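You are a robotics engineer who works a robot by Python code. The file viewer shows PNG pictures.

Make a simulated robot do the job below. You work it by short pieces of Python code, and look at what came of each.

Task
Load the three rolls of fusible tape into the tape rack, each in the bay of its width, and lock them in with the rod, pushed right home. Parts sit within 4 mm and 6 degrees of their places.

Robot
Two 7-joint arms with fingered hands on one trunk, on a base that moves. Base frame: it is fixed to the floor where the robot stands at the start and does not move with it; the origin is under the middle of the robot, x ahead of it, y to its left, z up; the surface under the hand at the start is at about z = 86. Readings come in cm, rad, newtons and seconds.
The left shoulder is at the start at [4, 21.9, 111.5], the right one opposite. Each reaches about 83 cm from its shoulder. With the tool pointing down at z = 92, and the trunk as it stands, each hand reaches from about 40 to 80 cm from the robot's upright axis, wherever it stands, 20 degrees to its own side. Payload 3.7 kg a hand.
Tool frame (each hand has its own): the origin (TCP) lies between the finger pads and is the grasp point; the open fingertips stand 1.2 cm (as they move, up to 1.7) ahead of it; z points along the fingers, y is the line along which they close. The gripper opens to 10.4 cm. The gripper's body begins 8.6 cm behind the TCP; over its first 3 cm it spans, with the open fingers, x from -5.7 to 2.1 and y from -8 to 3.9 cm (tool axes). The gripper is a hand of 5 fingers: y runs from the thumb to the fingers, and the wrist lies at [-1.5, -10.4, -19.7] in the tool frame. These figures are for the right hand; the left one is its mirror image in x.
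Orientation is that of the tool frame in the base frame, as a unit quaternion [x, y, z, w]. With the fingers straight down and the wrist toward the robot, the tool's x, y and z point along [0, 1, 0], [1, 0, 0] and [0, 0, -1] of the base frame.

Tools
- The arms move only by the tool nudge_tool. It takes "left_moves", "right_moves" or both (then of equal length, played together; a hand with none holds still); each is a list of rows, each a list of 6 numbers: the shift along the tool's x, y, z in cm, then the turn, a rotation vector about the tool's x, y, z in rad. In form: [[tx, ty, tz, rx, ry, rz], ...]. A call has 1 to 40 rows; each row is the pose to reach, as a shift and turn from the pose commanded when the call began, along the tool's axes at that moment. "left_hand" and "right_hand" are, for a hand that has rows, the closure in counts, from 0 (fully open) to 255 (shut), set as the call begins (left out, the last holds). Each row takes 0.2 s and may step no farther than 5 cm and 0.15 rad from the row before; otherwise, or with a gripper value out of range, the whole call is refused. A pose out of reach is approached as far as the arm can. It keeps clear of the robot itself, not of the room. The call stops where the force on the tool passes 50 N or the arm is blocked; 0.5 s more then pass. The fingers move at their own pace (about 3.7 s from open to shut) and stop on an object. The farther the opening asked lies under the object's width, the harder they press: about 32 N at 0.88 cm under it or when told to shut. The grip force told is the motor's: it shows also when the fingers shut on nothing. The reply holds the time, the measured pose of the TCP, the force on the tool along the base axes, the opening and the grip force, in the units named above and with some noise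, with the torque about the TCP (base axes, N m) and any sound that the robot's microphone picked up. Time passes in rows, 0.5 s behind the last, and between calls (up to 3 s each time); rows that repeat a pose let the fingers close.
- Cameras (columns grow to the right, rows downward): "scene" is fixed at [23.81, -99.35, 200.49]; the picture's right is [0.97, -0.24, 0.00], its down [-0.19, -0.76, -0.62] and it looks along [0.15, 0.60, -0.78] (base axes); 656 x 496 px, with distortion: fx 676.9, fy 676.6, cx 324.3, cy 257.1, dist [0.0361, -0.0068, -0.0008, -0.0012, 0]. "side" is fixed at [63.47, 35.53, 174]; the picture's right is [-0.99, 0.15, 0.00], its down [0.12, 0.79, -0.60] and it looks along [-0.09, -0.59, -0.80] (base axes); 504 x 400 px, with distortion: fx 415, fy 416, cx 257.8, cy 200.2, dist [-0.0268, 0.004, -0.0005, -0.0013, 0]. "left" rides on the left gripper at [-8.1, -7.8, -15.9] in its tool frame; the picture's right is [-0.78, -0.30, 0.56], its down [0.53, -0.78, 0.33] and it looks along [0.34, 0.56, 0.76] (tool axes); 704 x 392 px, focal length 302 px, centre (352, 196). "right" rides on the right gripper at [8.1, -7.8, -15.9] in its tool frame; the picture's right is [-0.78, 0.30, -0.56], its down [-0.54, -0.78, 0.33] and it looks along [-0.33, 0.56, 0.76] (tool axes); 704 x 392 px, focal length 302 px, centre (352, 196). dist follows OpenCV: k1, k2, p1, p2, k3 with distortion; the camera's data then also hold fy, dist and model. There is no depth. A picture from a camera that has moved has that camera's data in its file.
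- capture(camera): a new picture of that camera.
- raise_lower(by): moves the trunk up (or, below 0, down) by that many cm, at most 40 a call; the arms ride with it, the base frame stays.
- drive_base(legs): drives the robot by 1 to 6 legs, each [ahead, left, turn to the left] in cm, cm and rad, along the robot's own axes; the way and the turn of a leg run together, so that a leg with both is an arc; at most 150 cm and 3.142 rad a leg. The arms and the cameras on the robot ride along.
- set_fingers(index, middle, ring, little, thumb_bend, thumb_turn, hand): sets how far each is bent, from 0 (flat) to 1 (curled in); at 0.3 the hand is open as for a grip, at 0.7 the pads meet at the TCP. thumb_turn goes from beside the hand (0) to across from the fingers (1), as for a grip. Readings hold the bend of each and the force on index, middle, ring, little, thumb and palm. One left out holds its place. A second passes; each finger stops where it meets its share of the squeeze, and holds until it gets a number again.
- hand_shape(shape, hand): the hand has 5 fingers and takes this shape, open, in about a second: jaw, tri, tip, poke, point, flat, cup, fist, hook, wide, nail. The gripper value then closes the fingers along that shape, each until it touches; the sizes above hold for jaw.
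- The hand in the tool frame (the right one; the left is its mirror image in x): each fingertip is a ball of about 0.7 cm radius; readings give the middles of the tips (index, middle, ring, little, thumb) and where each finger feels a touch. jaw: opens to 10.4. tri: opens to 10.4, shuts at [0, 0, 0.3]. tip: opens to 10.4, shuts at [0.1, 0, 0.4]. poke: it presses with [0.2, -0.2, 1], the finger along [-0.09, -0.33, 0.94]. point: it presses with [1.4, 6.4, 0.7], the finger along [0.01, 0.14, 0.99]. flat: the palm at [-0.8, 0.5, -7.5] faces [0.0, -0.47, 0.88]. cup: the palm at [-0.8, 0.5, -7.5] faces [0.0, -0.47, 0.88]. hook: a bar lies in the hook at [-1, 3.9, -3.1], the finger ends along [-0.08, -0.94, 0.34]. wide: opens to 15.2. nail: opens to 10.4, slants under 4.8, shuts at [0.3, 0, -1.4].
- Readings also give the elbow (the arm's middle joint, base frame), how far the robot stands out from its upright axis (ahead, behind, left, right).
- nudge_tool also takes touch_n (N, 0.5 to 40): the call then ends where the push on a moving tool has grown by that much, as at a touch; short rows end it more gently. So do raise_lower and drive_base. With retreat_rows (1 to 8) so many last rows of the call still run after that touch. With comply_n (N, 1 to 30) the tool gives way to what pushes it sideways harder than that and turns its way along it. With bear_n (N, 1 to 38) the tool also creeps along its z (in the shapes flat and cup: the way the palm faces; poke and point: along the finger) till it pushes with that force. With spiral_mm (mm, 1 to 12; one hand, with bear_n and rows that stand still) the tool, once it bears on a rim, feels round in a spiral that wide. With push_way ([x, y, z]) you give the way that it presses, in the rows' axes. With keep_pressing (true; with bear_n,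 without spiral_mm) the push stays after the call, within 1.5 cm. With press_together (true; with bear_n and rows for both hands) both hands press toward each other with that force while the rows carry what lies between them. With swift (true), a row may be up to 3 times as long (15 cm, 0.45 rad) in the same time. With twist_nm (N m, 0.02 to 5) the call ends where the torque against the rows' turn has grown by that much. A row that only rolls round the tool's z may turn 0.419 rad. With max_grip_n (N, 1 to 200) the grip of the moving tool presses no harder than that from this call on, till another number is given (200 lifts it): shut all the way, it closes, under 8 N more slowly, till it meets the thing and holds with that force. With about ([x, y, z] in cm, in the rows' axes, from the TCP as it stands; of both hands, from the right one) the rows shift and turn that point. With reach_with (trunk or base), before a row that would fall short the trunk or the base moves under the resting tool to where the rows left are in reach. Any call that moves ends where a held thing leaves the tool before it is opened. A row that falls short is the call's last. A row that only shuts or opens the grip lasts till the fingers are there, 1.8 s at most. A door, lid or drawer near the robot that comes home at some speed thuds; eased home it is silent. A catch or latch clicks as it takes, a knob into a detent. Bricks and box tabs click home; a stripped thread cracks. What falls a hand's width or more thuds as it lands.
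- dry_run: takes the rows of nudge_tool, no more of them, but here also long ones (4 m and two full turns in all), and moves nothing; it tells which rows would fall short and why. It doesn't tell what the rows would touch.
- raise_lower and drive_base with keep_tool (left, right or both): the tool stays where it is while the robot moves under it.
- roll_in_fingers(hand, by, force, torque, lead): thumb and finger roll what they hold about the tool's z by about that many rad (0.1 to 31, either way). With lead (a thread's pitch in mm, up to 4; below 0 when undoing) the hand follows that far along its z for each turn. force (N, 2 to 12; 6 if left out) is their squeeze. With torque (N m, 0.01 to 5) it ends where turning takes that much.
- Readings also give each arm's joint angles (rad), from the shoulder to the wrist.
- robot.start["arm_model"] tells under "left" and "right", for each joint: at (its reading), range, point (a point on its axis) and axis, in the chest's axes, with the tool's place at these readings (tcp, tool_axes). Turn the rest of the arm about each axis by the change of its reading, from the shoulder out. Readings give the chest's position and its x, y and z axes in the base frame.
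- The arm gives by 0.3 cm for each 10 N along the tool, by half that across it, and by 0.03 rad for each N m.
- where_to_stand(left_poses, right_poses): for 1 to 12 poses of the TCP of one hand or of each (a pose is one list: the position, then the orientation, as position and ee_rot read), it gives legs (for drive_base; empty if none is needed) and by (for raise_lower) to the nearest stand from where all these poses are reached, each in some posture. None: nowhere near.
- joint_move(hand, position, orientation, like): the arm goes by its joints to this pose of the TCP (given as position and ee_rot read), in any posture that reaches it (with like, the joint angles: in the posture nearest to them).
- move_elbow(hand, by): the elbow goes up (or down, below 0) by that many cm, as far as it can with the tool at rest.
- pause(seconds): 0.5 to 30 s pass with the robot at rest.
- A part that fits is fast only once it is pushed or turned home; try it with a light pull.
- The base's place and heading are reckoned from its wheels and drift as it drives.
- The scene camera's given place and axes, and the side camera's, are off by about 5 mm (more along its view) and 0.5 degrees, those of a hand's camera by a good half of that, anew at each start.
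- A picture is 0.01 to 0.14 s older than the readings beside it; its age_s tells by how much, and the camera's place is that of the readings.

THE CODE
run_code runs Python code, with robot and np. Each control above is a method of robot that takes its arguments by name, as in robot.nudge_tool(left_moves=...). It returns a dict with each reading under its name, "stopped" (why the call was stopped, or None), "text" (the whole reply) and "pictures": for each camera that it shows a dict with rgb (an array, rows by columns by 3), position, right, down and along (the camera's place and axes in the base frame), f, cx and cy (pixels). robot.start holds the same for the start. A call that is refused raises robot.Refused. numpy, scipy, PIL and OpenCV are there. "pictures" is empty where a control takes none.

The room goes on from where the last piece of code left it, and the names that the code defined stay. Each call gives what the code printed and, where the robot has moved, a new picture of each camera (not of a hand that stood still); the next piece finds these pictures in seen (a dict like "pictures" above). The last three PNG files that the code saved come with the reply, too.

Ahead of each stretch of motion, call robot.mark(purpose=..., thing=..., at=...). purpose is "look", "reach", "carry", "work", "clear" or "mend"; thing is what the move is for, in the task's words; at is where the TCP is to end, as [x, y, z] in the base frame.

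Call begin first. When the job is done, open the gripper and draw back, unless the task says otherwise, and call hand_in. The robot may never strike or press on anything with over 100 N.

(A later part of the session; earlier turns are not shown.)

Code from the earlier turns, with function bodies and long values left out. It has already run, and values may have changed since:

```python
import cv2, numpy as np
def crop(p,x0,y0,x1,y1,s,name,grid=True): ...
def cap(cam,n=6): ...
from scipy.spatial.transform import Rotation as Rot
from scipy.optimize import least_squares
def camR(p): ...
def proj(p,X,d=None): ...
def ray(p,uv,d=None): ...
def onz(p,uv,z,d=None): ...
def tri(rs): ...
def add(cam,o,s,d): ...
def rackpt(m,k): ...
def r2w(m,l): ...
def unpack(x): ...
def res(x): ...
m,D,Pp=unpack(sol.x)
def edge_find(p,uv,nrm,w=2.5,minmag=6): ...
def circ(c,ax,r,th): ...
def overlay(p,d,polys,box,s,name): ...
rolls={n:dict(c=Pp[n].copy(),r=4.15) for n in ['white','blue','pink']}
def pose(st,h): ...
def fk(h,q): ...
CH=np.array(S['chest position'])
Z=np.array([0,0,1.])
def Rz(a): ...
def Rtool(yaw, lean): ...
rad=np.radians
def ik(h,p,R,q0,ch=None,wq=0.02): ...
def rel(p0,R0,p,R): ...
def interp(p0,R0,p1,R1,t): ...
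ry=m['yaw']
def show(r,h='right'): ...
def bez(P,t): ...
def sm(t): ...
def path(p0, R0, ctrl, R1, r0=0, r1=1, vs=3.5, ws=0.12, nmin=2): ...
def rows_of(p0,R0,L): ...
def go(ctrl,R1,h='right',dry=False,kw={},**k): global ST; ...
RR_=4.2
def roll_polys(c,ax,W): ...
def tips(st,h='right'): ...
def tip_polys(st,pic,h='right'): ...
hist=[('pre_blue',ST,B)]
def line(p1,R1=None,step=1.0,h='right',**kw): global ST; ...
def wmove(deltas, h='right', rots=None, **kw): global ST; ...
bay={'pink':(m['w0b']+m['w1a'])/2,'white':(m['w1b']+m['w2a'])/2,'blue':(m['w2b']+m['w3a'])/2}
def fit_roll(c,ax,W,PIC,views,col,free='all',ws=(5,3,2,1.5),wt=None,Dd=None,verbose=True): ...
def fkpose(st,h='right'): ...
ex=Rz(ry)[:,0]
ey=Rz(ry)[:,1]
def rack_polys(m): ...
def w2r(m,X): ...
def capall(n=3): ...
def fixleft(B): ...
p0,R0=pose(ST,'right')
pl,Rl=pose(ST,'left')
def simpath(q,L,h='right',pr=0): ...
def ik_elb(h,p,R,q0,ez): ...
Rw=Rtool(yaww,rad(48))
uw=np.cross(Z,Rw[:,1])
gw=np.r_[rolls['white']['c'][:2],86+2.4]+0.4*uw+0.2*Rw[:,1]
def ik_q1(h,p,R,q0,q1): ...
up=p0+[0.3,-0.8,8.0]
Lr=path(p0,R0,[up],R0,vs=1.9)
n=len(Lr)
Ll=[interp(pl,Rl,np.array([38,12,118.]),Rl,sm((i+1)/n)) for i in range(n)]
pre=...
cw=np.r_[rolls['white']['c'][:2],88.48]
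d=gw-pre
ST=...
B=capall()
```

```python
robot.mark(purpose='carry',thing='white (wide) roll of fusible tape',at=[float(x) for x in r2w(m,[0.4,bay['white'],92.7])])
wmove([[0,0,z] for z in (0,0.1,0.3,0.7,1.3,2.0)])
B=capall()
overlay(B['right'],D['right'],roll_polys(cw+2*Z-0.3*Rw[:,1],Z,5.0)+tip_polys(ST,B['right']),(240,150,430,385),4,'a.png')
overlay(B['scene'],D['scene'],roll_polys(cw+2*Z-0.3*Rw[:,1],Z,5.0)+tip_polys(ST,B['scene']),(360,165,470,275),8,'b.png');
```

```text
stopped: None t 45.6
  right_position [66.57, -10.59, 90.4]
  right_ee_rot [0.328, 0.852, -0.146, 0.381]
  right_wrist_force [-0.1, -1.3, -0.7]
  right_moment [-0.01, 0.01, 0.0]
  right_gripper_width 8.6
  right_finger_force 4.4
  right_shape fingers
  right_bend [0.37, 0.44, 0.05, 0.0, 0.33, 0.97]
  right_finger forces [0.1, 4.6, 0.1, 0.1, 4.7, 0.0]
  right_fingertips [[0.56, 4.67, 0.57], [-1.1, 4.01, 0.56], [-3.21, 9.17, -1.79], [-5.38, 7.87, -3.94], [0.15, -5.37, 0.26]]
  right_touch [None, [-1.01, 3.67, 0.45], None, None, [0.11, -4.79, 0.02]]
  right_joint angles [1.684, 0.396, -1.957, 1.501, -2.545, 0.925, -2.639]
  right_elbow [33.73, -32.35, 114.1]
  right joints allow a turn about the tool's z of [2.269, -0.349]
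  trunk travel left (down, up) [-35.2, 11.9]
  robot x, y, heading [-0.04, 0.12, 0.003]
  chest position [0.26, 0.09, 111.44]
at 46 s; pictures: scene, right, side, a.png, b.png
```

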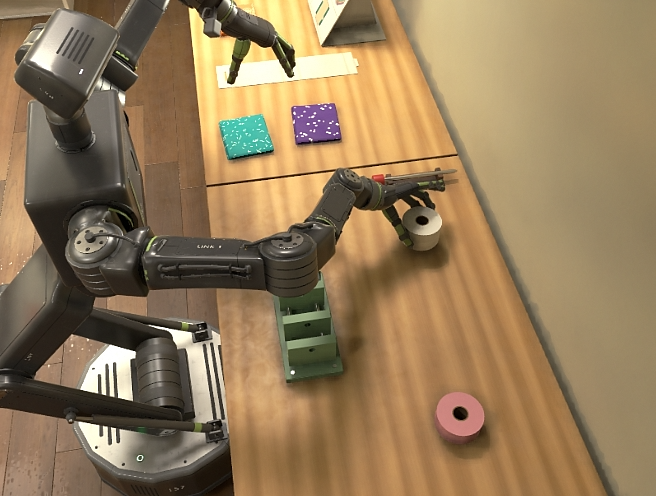

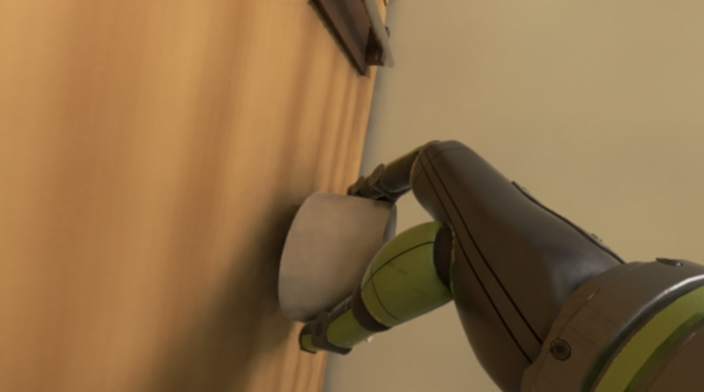

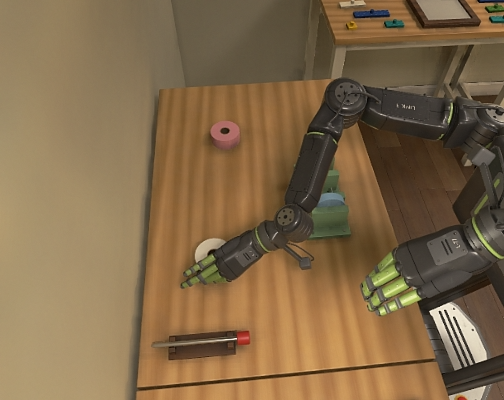

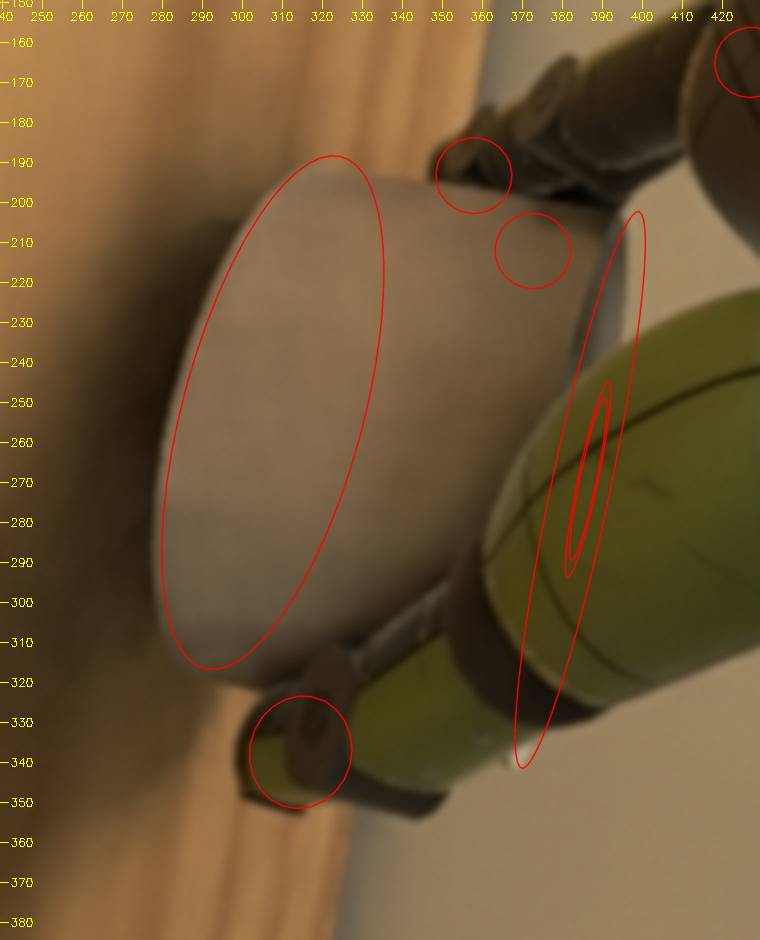

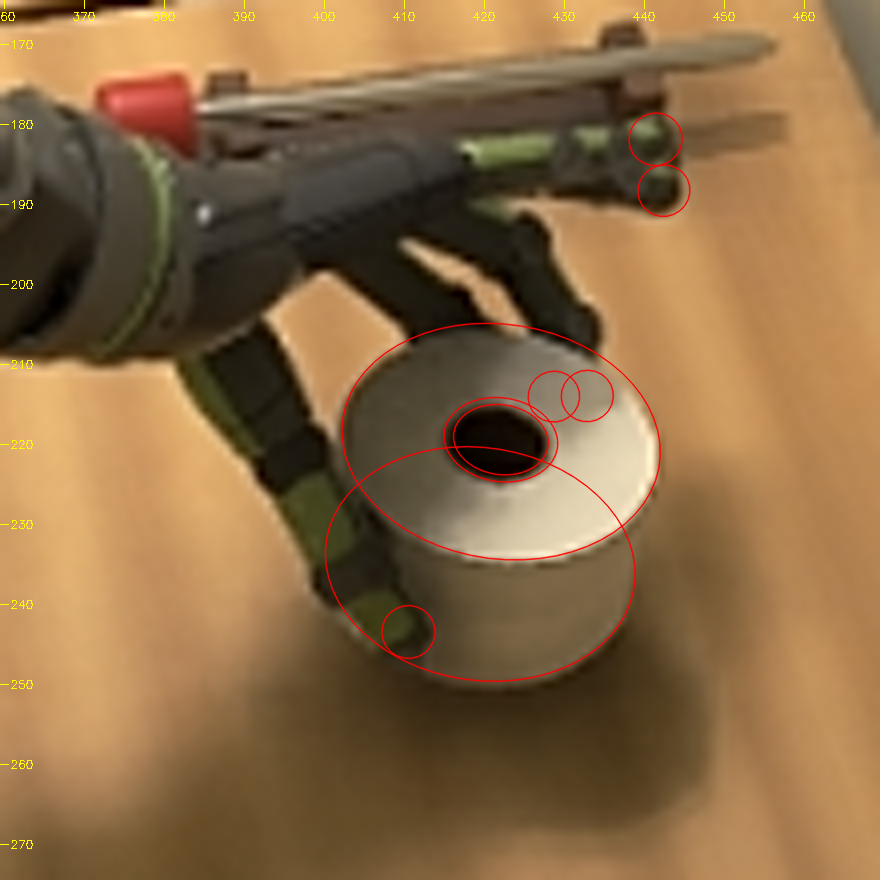

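```python
ST=robot.set_fingers(hand='right',index=0.6); show(ST)
B=capall()
overlay(B['right'],D['right'],roll_polys(cw+2*Z-0.3*Rw[:,1],Z,5.0)+tip_polys(ST,B['right']),(240,150,430,385),4,'a.png')
overlay(B['scene'],D['scene'],roll_polys(cw+2*Z-0.3*Rw[:,1],Z,5.0)+tip_polys(ST,B['scene']),(360,165,470,275),8,'b.png');
pc=gw+2*Z
ct=(cw+2*Z-0.4*Rw[:,1]-pc)@Rw; print(ct)
Rp=Rtool(ry,rad(-42)); tgt=r2w(m,[0,bay['white'],98.7])-Rp@ct
ctrl=[pc+[0,0,11],tgt+[9,-3,6],tgt+[0,-1,4],tgt]
L=go(ctrl,Rp,r0=0.05,r1=0.75,vs=2.6,ws=0.1,dry=True)
q,out=simpath(np.array(ST['right_joint angles']),L,pr=4)
at_=Z@Rw
for p,R in L[8:]:
    X=w2r(m,np.vstack(roll_polys(p+R@ct,R@at_,5.0)[:2])); near=X[(abs(X[:,0])<5)&(X[:,1]>13.5)]
    print(w2r(m,p+R@ct),'low',X[:,2].min().round(1),'over blue',near[:,2].min().round(1) if len(near) else None)
```

```text
stopped: None t 46.5
  right_position [66.58, -10.6, 90.35]
  right_ee_rot [0.328, 0.852, -0.146, 0.381]
  right_wrist_force [0.0, -0.2, -1.1]
  right_mean force [0.0, -0.19, -1.14]
  right_moment [0.0, -0.02, -0.01]
  right_gripper_width 8.09
  right_finger_force 5.4
  right_shape fingers
  right_bend [0.42, 0.44, 0.05, 0.0, 0.33, 0.97]
  right_finger forces [0.9, 4.4, 0.1, 0.1, 5.2, 0.0]
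  right_fingertips [[0.67, 4.09, 0.65], [-1.05, 3.94, 0.46], [-3.21, 9.17, -1.79], [-5.38, 7.87, -3.94], [0.09, -5.46, 0.33]]
  right_touch [[0.7, 3.6, 0.68], [-0.98, 3.47, 0.46], None, None, [0.07, -4.82, -0.08]]
  right_joint angles [1.684, 0.396, -1.957, 1.499, -2.545, 0.925, -2.639]
  right_elbow [33.73, -32.35, 114.1]
  trunk travel left (down, up) [-35.2, 11.9]
  robot x, y, heading [-0.04, 0.12, 0.003]
  chest position [0.28, 0.09, 111.43]
[-0.327 -0.6    0.244]
23 rows; every row is in reach
   [ 66.6 -10.6  90.9] [ 1.69  0.39 -1.95  1.49 -2.53  0.92 -2.65] e 0.0 elb [ 34. -32. 114.] wr [ 49.  -9. 105.]
   [ 62.8 -13.8  97.4] [ 1.82  0.59 -1.85  1.67 -2.27  0.96 -2.63] e 0.0 elb [ 31. -38. 118.] wr [ 47. -14. 113.]
   [ 57.4 -18.  100.5] [ 1.86  0.86 -1.75  1.84 -2.02  0.96 -2.53] e 0.0 elb [ 25. -45. 118.] wr [ 44. -22. 118.]
   [ 51.8 -21.7 102.1] [ 1.87  1.12 -1.68  1.96 -1.78  0.92 -2.42] e 0.0 elb [ 19. -50. 116.] wr [ 40. -29. 119.]
   [ 46.1 -24.8 102.7] [ 1.86  1.4  -1.65  2.08 -1.54  0.86 -2.34] e 0.0 elb [ 11. -53. 114.] wr [ 35. -36. 118.]
   [ 38.7 -26.6 100.9] [ 1.82  1.71 -1.69  2.26 -1.38  0.77 -2.32] e 0.0 elb [  2. -54. 111.] wr [ 27. -40. 115.]
   [ 37.9 -26.1  99.1] [ 1.79  1.74 -1.72  2.3  -1.42  0.72 -2.32] e 0.0 elb [  1. -54. 111.] wr [ 27. -40. 113.]
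[ 19.26   18.76  100.245] low 95.8 over blue None
[ 17.904  17.727 100.715] low 96.1 over blue None
[ 16.54   16.73  101.114] low 96.4 over blue None
[ 15.167  15.773 101.449] low 96.6 over blue None
[ 13.786  14.856 101.727] low 96.8 over blue None
[ 12.395  13.982 101.948] low 97.1 over blue None
[ 10.989  13.152 102.113] low 97.3 over blue None
[  9.562  12.369 102.219] low 97.4 over blue None
[  8.105  11.637 102.259] low 97.6 over blue 101.2
[  6.596  10.96  102.217] low 97.7 over blue 103.9
[  4.99   10.345 102.058] low 97.7 over blue None
[  3.098   9.793 101.648] low 97.4 over blue None
[  0.856   9.526 100.467] low 96.3 over blue None
[ 0.062  9.783 99.195] low 95.0 over blue None
[ 0.     9.909 98.7  ] low 94.5 over blue None
at 47 s; pictures: scene, right, side, a.png, b.png
```

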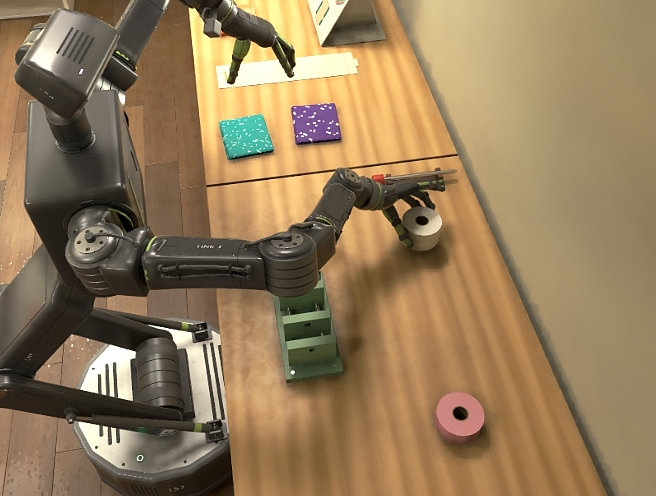

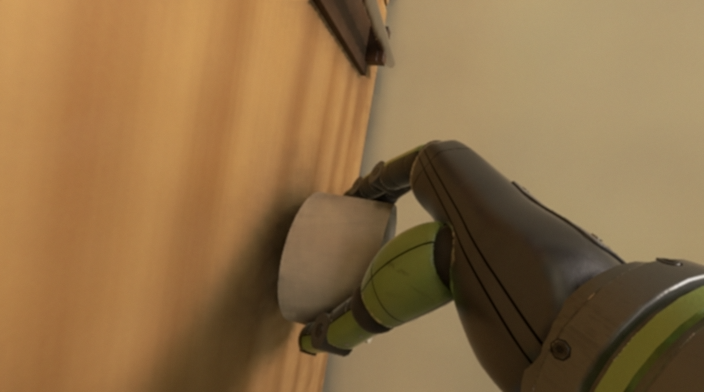

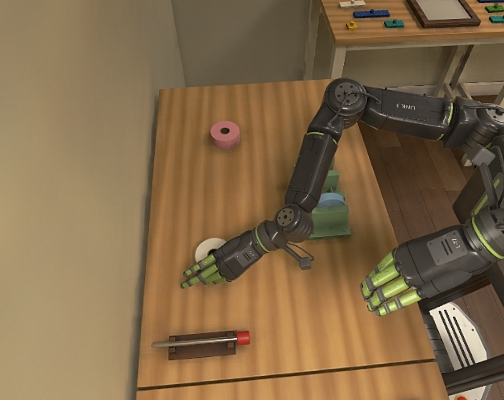

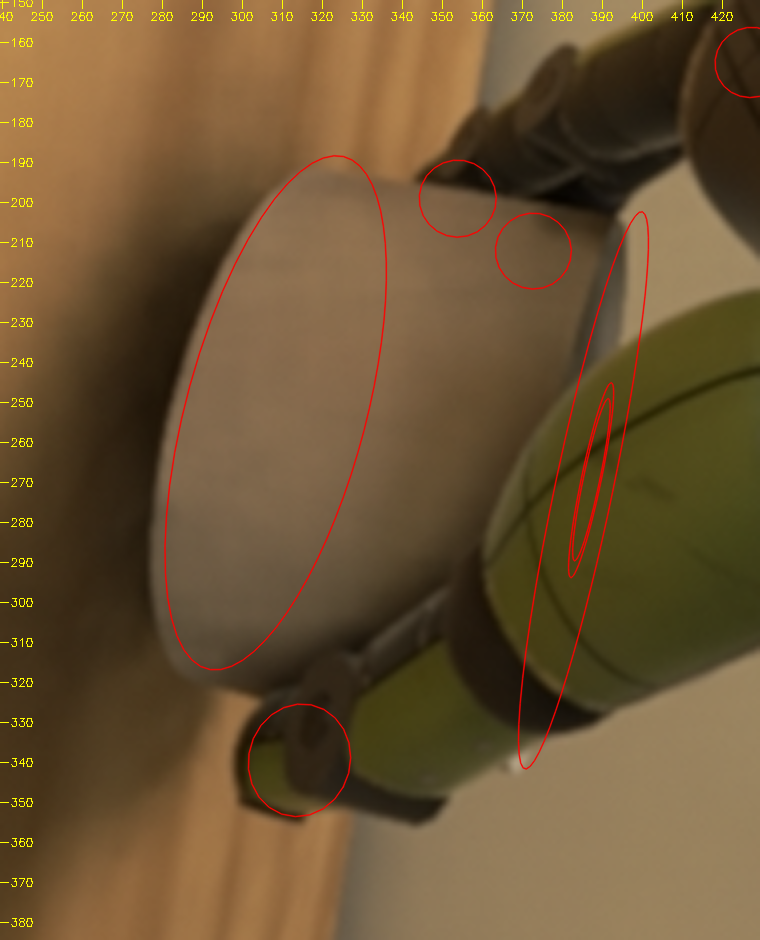

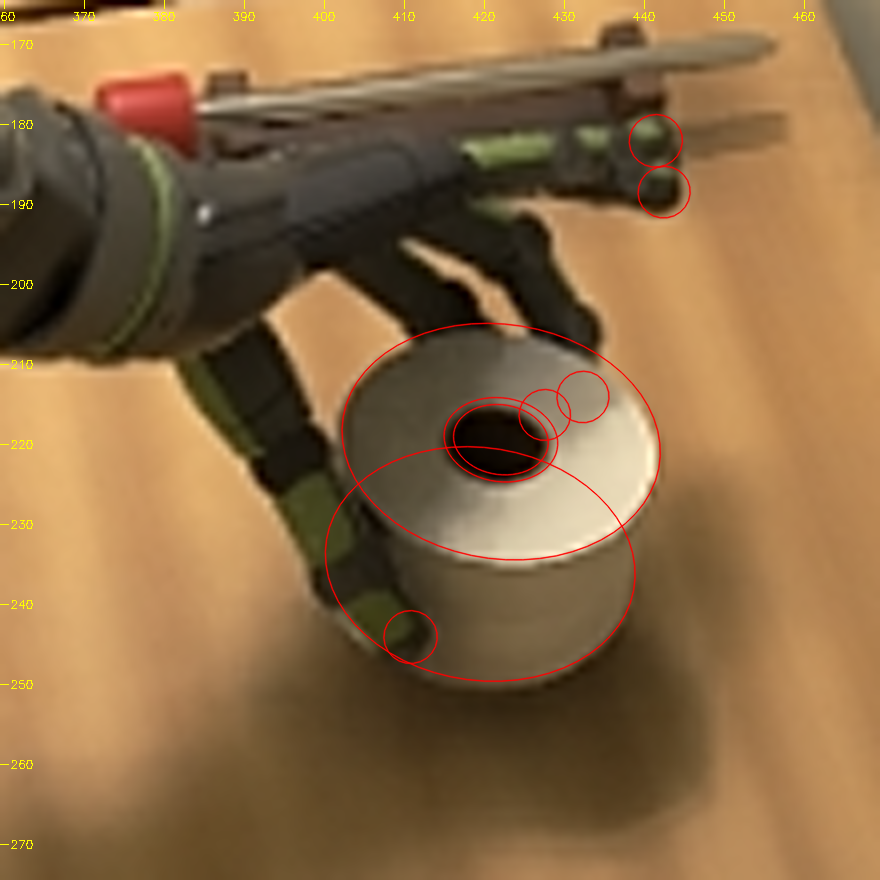

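```python
ST['right_position']=list(pc)
tgt=tgt+0.2*Z; ctrl=[pc+[0,0,11],tgt+[9,-3,6],tgt+[0,-1,4],tgt]
L=go(ctrl,Rp,r0=0.05,r1=0.75,vs=2.4,ws=0.1)
B=capall(); hist.append(('white_over',ST,B))
c4=r2w(m,[0,bay['white'],98.9]); a4=-ey
overlay(B['right'],D['right'],roll_polys(c4,a4,5.0)+rack_polys(m),(210,170,510,392),3,'a.png')
overlay(B['scene'],D['scene'],roll_polys(c4,a4,5.0)[:2],(255,235,365,395),6,'b.png')
overlay(B['side'],D['side'],roll_polys(c4,-a4,5.0),(280,140,370,245),9,'c.png');
```

```text
24 rows; every row is in reach
stopped: None t 52.5
  right_position [37.98, -26.23, 99.22]
  right_ee_rot [0.682, 0.636, 0.264, -0.246]
  right_wrist_force [0.5, 0.0, -1.1]
  right_moment [0.0, -0.03, 0.02]
  right_gripper_width 8.07
  right_finger_force 5.4
  right_shape fingers
  right_bend [0.42, 0.45, 0.05, 0.0, 0.34, 0.98]
  right_finger forces [1.0, 4.6, 0.1, 0.0, 5.3, 0.0]
  right_fingertips [[0.77, 4.02, 0.71], [-1.08, 3.96, 0.47], [-3.21, 9.17, -1.79], [-5.38, 7.87, -3.94], [-0.09, -5.47, 0.21]]
  right_touch [[0.68, 3.38, 0.68], [-0.93, 3.52, 0.38], None, None, [0.02, -4.91, -0.11]]
  right_joint angles [1.712, 1.738, -1.635, 2.295, -1.414, 0.712, -2.309]
  right_elbow [0.97, -53.36, 110.83]
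  right joints allow a turn about the tool's z of [5.76, -0.349]
  trunk travel left (down, up) [-35.2, 11.9]
  robot x, y, heading [-0.04, 0.12, 0.003]
  chest position [-0.02, -0.14, 111.26]
err [ 0.07  -0.082 -0.08 ] [ 0.307 -0.036 -0.41 ]
at 53 s; pictures: scene, right, side, a.png, b.png, c.png
```

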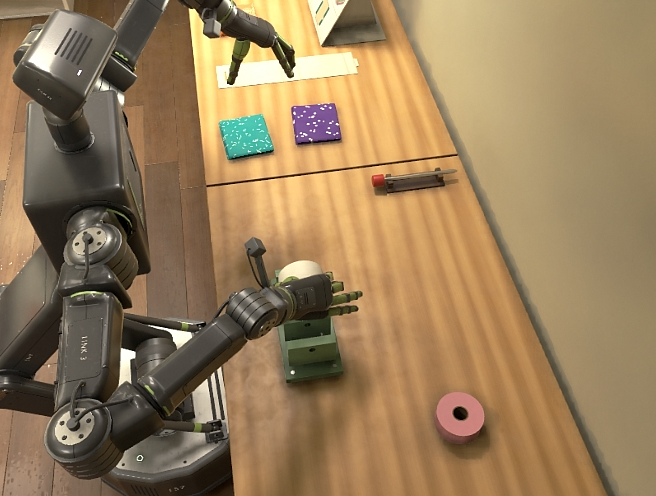

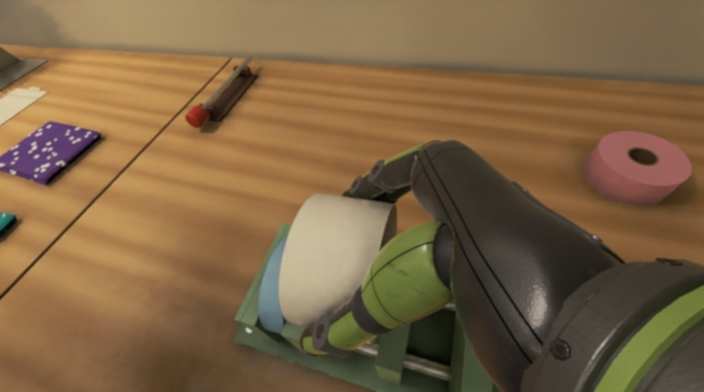

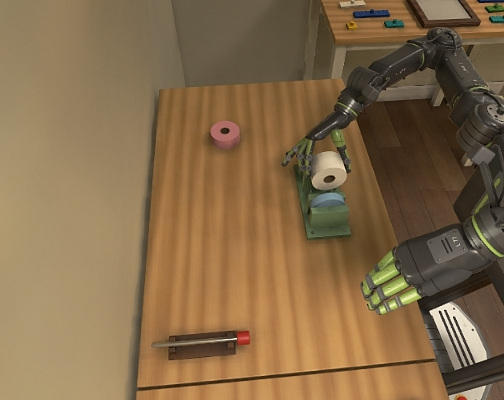

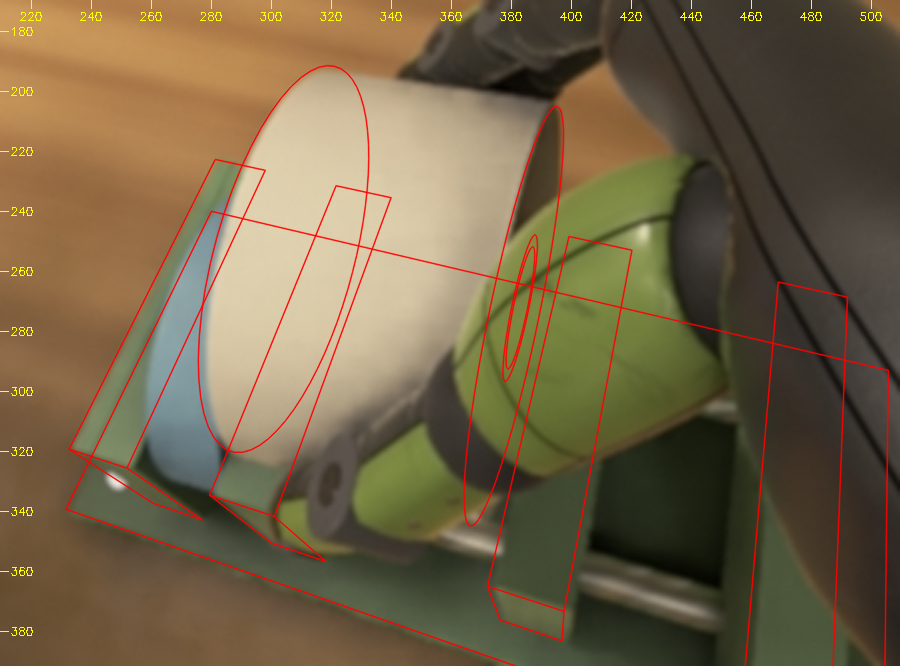

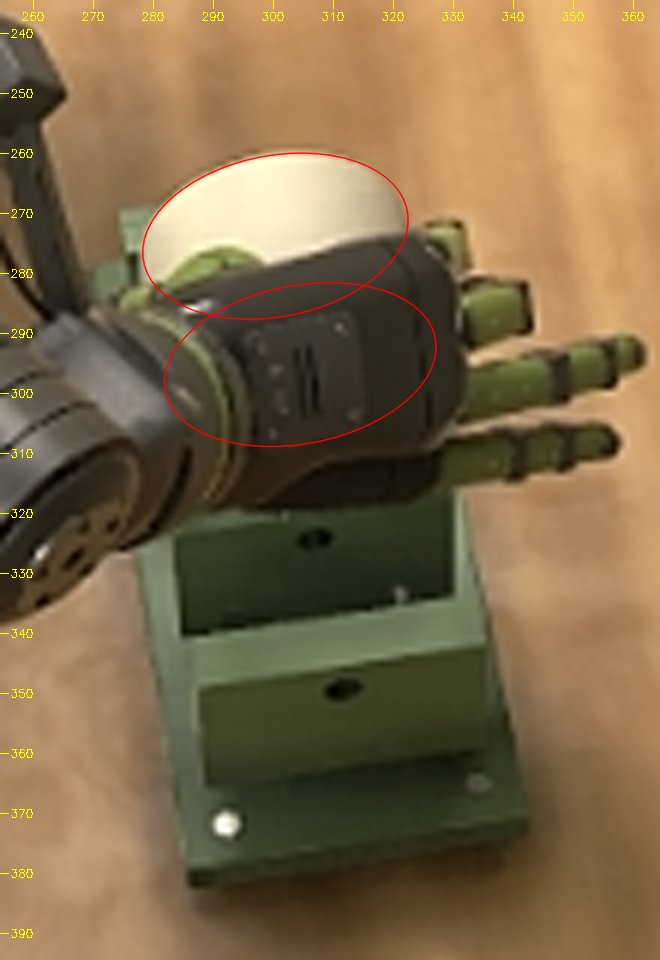

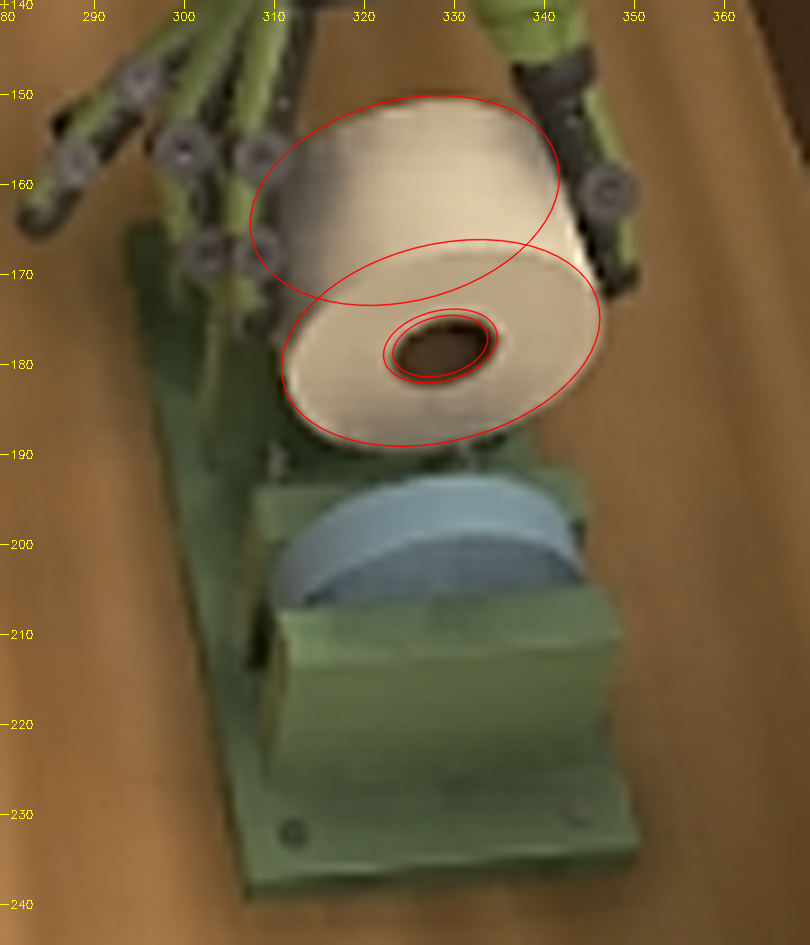

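```python
def fit_roll2(c,ax,W,PIC,arcs,ws=(3,2,1.5),Dd=None,fitW=True):
    # arcs: {view: function(uv, sgn)->bool} picks the unoccluded rim points
    Dd=D if Dd is None else Dd
    c=np.array(c,float); ax=np.array(ax,float)/np.linalg.norm(ax)
    e1=np.cross(ax,[1,0.1,0.05]); e1/=np.linalg.norm(e1); e2=np.cross(ax,e1); F0=np.array([e1,e2,ax]).T
    un=lambda x:(c+x[:3],Rot.from_rotvec(x[3]*e1+x[4]*e2).as_matrix()@F0,np.array([1,1,1+x[5]/W]))
    x=np.zeros(6)
    for w in ws:
        E=[]; cc,F,sc=un(x)
        for v,ok in arcs.items():
            p=PIC[v]; L=[];ee=[];nn=[]
            for sgn in (1,-1):
                for th in np.linspace(0,2*np.pi,72,endpoint=False):
                    l=np.array([[RR_*np.cos(t),RR_*np.sin(t),sgn*W/2] for t in (th,th+.01)]); X=cc+(l*sc)@F.T
                    dv=p['position']-X[0]; dv/=np.linalg.norm(dv); nrad=F@np.array([np.cos(th),np.sin(th),0])
                    if sgn*F[:,2]@dv<0 and nrad@dv<0.1: continue
                    uv=proj(p,X,Dd[v])
                    if not ok(uv[0],sgn): continue
                    t=uv[1]-uv[0]; t/=np.linalg.norm(t); nr=np.array([-t[1],t[0]])
                    e=edge_find(p,uv[0],nr,w*(1.5 if v in('right','left') else 1),2)
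                    if e is None: continue
                    L.append(l[0]);ee.append(e);nn.append(nr)
            if L: E.append((v,np.array(L),np.array(ee),np.array(nn)))
        def f(x):
            cc,F,sc=un(x); return np.concatenate([((proj(PIC[v],cc+(L*sc)@F.T,Dd[v])-ee)*nn).sum(1) for v,L,ee,nn in E]+[[x[5]*(1 if fitW else 100)]])
        x=least_squares(f,x,loss='soft_l1',f_scale=.3).x
    cc,F,sc=un(x); print(list(arcs),'rack',w2r(m,cc),'ax',F[:,2]@Rz(ry),'W',round(W+x[5],2),[len(L) for v,L,_,_ in E],'med',round(np.median(np.abs(f(x))),2))
    return cc,F[:,2]
def reg_cam(p,d0,segs,ws=(3,2,1.5),sg=(.12,.12,.12,.002,.002,.002)):
    d=np.array(d0,float)
    for w in ws:
        XX=[];ee=[];nn=[]
        for a,b,n in segs:
            for t in np.linspace(.12,.88,n):
                X=r2w(m,[np.array(a)+(np.array(b)-np.array(a))*s for s in (t,t+.01)]); uv=proj(p,X,d); tt=uv[1]-uv[0]; tt/=np.linalg.norm(tt); nr=np.array([-tt[1],tt[0]])
                e=edge_find(p,uv[0],nr,w,3)
                if e is not None: XX.append(X[0]);ee.append(e);nn.append(nr)
        f=lambda d:np.r_[((proj(p,np.array(XX),d)-np.array(ee))*np.array(nn)).sum(1)/.6,(d-d0)/np.array(sg)]
        d=least_squares(f,d,loss='soft_l1').x
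    print('reg',len(XX),'shift(rack)',(camR(p)@(d-d0)[:3])@Rz(ry),(d-d0)[3:],np.median(np.abs(f(d)))*.6); return d
arcs={'side':lambda u,s:(s<0 and u[0]>312) or (s>0 and 314<u[0]<337),'scene':lambda u,s:s<0 and u[1]<273,
      'right':lambda u,s:(s<0 and u[1]<318) or (s>0 and 206<u[1]<234)}
for vs in (['side','scene'],['right'],['side','scene','right']):
    c4,a4=fit_roll2(r2w(m,[0,bay['white'],98.8]),-ey,4.95,B,{v:arcs[v] for v in vs})
h=m['hw'];zw=m['zw']
segs=[([-h,m['w3b'],zw],[h,m['w3b'],zw],10),([-h,m['w1a'],zw],[-1.5,m['w1a'],zw],6),([-h,m['w1b'],zw],[-2.3,m['w1b'],zw],5),([-h,m['w0b'],zw],[-1,m['w0b'],zw],5),([-h,m['w2a'],zw],[-h,m['w2b'],zw],3),([-h,m['w1a'],zw],[-h,m['w1b'],zw],3),([-h,m['w3a'],zw],[-h,m['w3b'],zw],3)]
D2=dict(D); D2['right']=reg_cam(B['right'],D['right'],segs)
for vs in (['right'],['side','scene','right']):
    c4,a4=fit_roll2(c4,a4,4.95,B,{v:arcs[v] for v in vs},Dd=D2)
print(bay)
overlay(B['right'],D2['right'],roll_polys(c4,a4,4.95)[:2]+rack_polys(m),(210,170,510,392),3,'a.png');
```

```text
['side', 'scene'] rack [-0.066  9.981 98.768] ax [ 0.025 -0.999  0.02 ] W 4.99 [83, 28] med 0.1
['right'] rack [ 0.126  9.915 98.621] ax [ 0.034 -0.999  0.011] W 5.09 [45] med 0.05
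['side', 'scene', 'right'] rack [ 0.029  9.863 98.694] ax [ 0.045 -0.999  0.016] W 5.1 [82, 28, 44] med 0.2
reg 35 shift(rack) [-0.029  0.153 -0.119] [-0.     0.001  0.001] 0.21856855181697105
['right'] rack [ 0.094 10.058 98.494] ax [ 0.033 -0.999  0.011] W 5.1 [45] med 0.06
['side', 'scene', 'right'] rack [-0.044  9.962 98.745] ax [ 0.039 -0.999  0.013] W 5.01 [84, 28, 42] med 0.1
{'pink': np.float64(3.6113626596590267), 'white': np.float64(9.90930028231595), 'blue': np.float64(15.487064743220545)}
at 53 s; pictures: a.png
```

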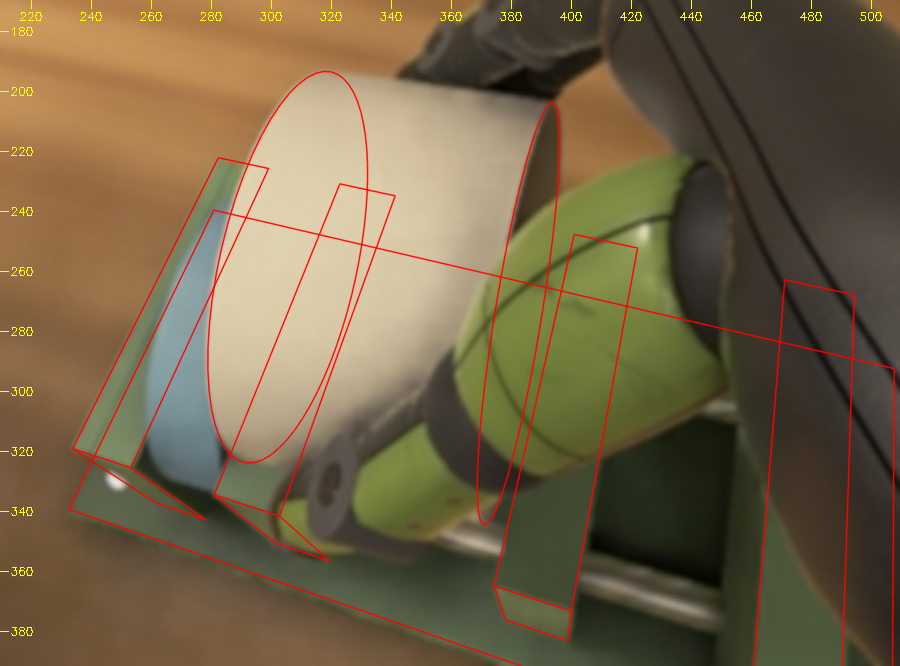

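```python
rv=Rz(ry)@np.array([0.014,0,-0.032]); sh=-0.03*ey-0.05*ex
zs=[0.25,0.6,1.0,1.4,1.9,2.5,3.2,3.9,4.6,5.2,5.7,6.1,6.45]
wmove([sh-z*Z for z in zs],rots=[rv*min(1,(i+1)/2) for i in range(len(zs))],touch_n=2)
B=capall()
arcs={'side':lambda u,s:(s<0 and u[0]>312 and u[1]<189) or (s>0 and 314<u[0]<335),'scene':lambda u,s:s<0 and u[1]<293,
      'right':lambda u,s:(s<0 and u[1]<318) or (s>0 and 206<u[1]<234)}
c5,a5=fit_roll2(c4+(ST['right_position'][2]-99.22)*Z,-ey,5.0,B,arcs)
overlay(B['right'],D['right'],[],(210,170,510,392),3,'a.png')
overlay(B['scene'],D['scene'],roll_polys(c5,a5,5.0)[:2],(255,235,365,395),6,'b.png')
overlay(B['side'],D['side'],roll_polys(c5,-a5,5.0)[:2],(280,140,370,245),9,'c.png');
```

```text
stopped: None t 55.9
  right_position [37.96, -26.17, 92.93]
  right_ee_rot [0.69, 0.626, 0.27, -0.243]
  right_wrist_force [0.0, 1.7, 0.3]
  right_moment [-0.15, -0.06, 0.06]
  right_gripper_width 8.07
  right_finger_force 5.9
  right_shape fingers
  right_bend [0.42, 0.45, 0.05, 0.0, 0.34, 0.98]
  right_finger forces [0.9, 4.6, 0.1, 1.8, 5.3, 0.1]
  right_fingertips [[0.77, 4.02, 0.71], [-1.03, 4.05, 0.54], [-3.21, 9.17, -1.79], [-5.4, 7.88, -3.98], [-0.09, -5.47, 0.21]]
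  right_touch [[0.73, 3.43, 0.71], [-0.96, 3.56, 0.41], None, [-5.61, 4.12, -6.15], [0.01, -4.79, -0.11]]
  right_joint angles [1.66, 1.738, -1.852, 2.299, -1.606, 0.494, -2.279]
  right_elbow [0.74, -53.47, 110.54]
  right joints allow a turn about the tool's z of [5.76, 0.0]
  trunk travel left (down, up) [-35.2, 11.9]
  robot x, y, heading [-0.04, 0.12, 0.003]
  chest position [-0.0, 0.02, 111.46]
['side', 'scene', 'right'] rack [ 0.081  9.969 92.424] ax [ 0.016 -1.     0.01 ] W 5.08 [37, 29, 42] med 0.18
at 56 s; pictures: scene, right, side, a.png, b.png, c.png
```

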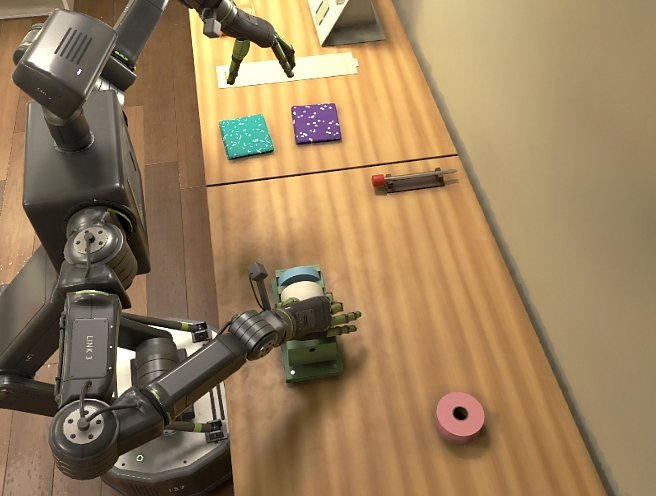

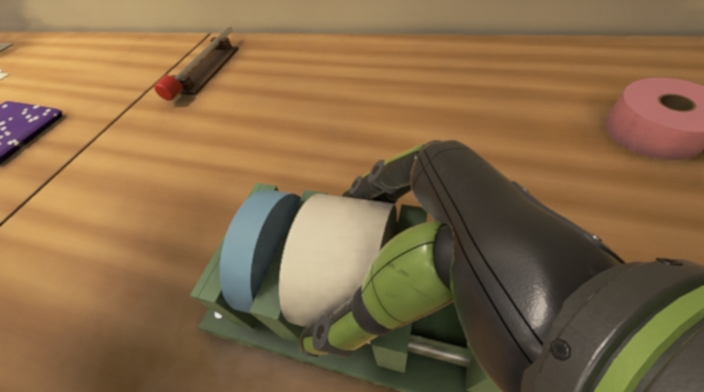

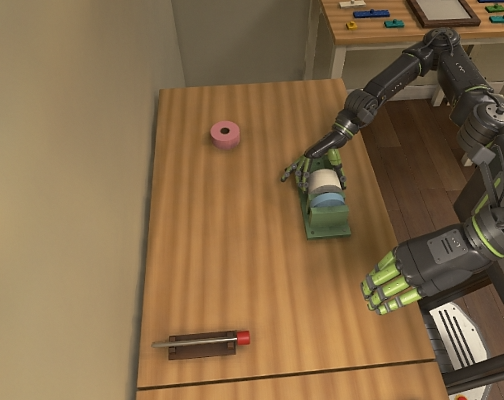

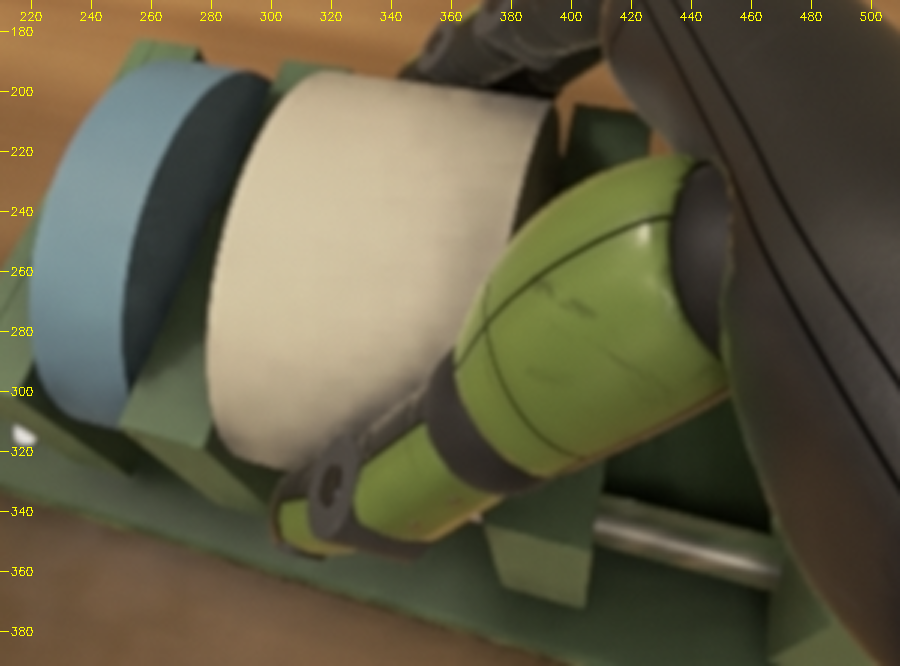

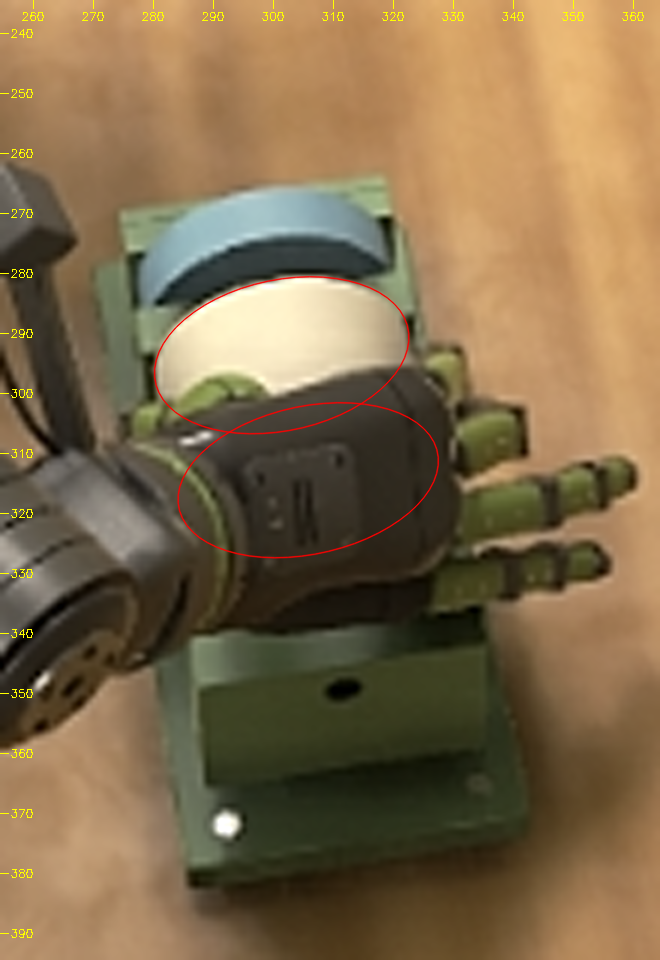

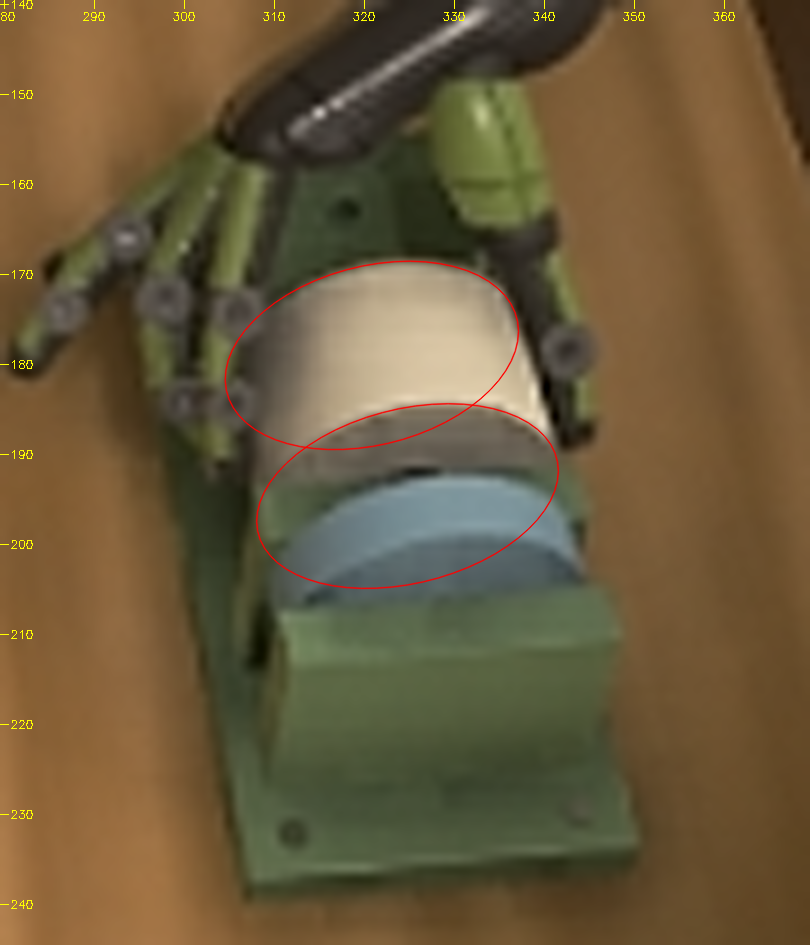

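```python
robot.mark(purpose='clear',thing='white (wide) roll of fusible tape',at=[38.5,-29.0,100.0])
ST=robot.set_fingers(hand='right',index=0.28,middle=0.28,thumb_bend=0.28); show(ST)
p0,R0=pose(ST,'right'); T=np.array(ST['right_fingertips'])
for yw in (-15,0,12):
    yawk=rad(yw); Rk=Rtool(yawk,rad(47)); uk=np.cross(Z,Rk[:,1])
    gk=np.r_[rolls['pink']['c'][:2],86+1.85]+0.35*uk+0.3*Rk[:,1]; pre=gk+5*Z+1.0*uk
    ctrl=[p0+[0,-3,11],p0+[4,-9,11],pre+[-4,5,8],pre]
    L=path(p0,R0,ctrl,Rk,r0=.15,r1=.95)+[interp(pre,Rk,gk,Rk,t) for t in (.3,.6,1)]
    print(yw,len(L),robot.dry_run(right_moves=rows_of(p0,R0,L))['text'].split('\n')[0])
    simpath(np.array(ST['right_joint angles']),L,pr=7)
for p,R in L[:12]: print('thumb',w2r(m,T[4]@R.T+p))
```

```text
stopped: None t 57.2
  right_position [37.94, -26.14, 92.94]
  right_ee_rot [0.689, 0.626, 0.27, -0.245]
  right_wrist_force [1.3, 0.6, 1.5]
  right_mean force [0.62, 0.49, 1.3]
  right_moment [-0.12, -0.07, 0.1]
  right_gripper_width 9.45
  right_finger_force 1.6
  right_shape fingers
  right_bend [0.36, 0.29, 0.05, 0.0, 0.1, 0.99]
  right_finger forces [0.0, 0.0, 0.0, 2.0, 0.0, 0.0]
  right_fingertips [[0.82, 4.8, 0.55], [-0.99, 6.07, 0.57], [-3.21, 9.17, -1.79], [-5.27, 7.59, -3.63], [-0.11, -6.05, -0.02]]
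  right_touch [None, None, None, [-5.56, 4.05, -6.16], None]
  right_joint angles [1.66, 1.737, -1.852, 2.299, -1.604, 0.496, -2.283]
  right_elbow [0.74, -53.47, 110.54]
  trunk travel left (down, up) [-35.2, 11.9]
  robot x, y, heading [-0.04, 0.12, 0.003]
  chest position [-0.0, 0.02, 111.46]
-15 21 every row is in reach
   [ 37.9 -26.3  93.6] [ 1.67  1.74 -1.84  2.3  -1.57  0.52 -2.3 ] e 0.0 elb [  1. -54. 111.] wr [ 26. -40. 107.]
   [ 44.8 -36.5 101.8] [ 1.88  1.43 -1.57  2.   -1.73  1.3  -2.34] e 0.0 elb [ 10. -53. 114.] wr [ 34. -39. 122.]
   [ 56.9 -48.5  96.8] [ 1.78  0.97 -1.83  1.49 -2.36  1.44 -2.53] e 0.0 elb [ 23. -47. 115.] wr [ 50. -35. 113.]
   [ 60.  -53.   87.8] [ 1.58  0.85 -1.92  1.21 -2.49  1.23 -2.47] e 0.0 elb [ 26. -45. 111.] wr [ 53. -37. 102.]
0 21 every row is in reach
   [ 37.9 -26.3  93.6] [ 1.67  1.74 -1.84  2.3  -1.57  0.52 -2.3 ] e 0.0 elb [  1. -54. 111.] wr [ 26. -40. 107.]
   [ 44.7 -36.5 101.8] [ 1.87  1.48 -1.57  2.02 -1.7   1.22 -2.46] e 0.0 elb [  9. -53. 113.] wr [ 34. -40. 121.]
   [ 56.6 -48.4  96.8] [ 1.76  1.11 -1.79  1.64 -2.39  1.27 -2.69] e 0.0 elb [ 20. -49. 114.] wr [ 46. -37. 113.]
   [ 59.9 -52.9  87.8] [ 1.57  1.01 -1.87  1.38 -2.58  1.05 -2.6 ] e 0.0 elb [ 23. -48. 111.] wr [ 49. -40. 102.]
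12 22 every row is in reach
   [ 37.9 -26.3  93.6] [ 1.67  1.74 -1.84  2.3  -1.57  0.51 -2.3 ] e 0.0 elb [  1. -54. 111.] wr [ 26. -40. 107.]
   [ 44.1 -35.8 101.9] [ 1.86  1.53 -1.57  2.04 -1.64  1.14 -2.55] e 0.0 elb [  7. -54. 113.] wr [ 33. -41. 120.]
   [ 54.6 -46.6  98.1] [ 1.78  1.25 -1.72  1.77 -2.26  1.15 -2.84] e 0.0 elb [ 16. -51. 114.] wr [ 42. -39. 115.]
   [ 59.8 -52.9  87.8] [ 1.54  1.12 -1.83  1.46 -2.6   0.86 -2.74] e 0.0 elb [ 20. -50. 111.] wr [ 47. -42. 102.]
thumb [-5.403  9.925 93.513]
thumb [-5.269  9.287 95.386]
thumb [-4.618  7.799 98.249]
thumb [-3.54   6.049 99.971]
thumb [ -2.411   4.513 100.813]
thumb [ -1.219   3.044 101.262]
thumb [  0.038   1.596 101.47 ]
thumb [  1.36    0.146 101.506]
thumb [  2.748  -1.316 101.403]
thumb [  4.205  -2.801 101.179]
thumb [  5.734  -4.315 100.839]
thumb [  7.338  -5.868 100.379]
at 57 s; pictures: scene, right, side
```

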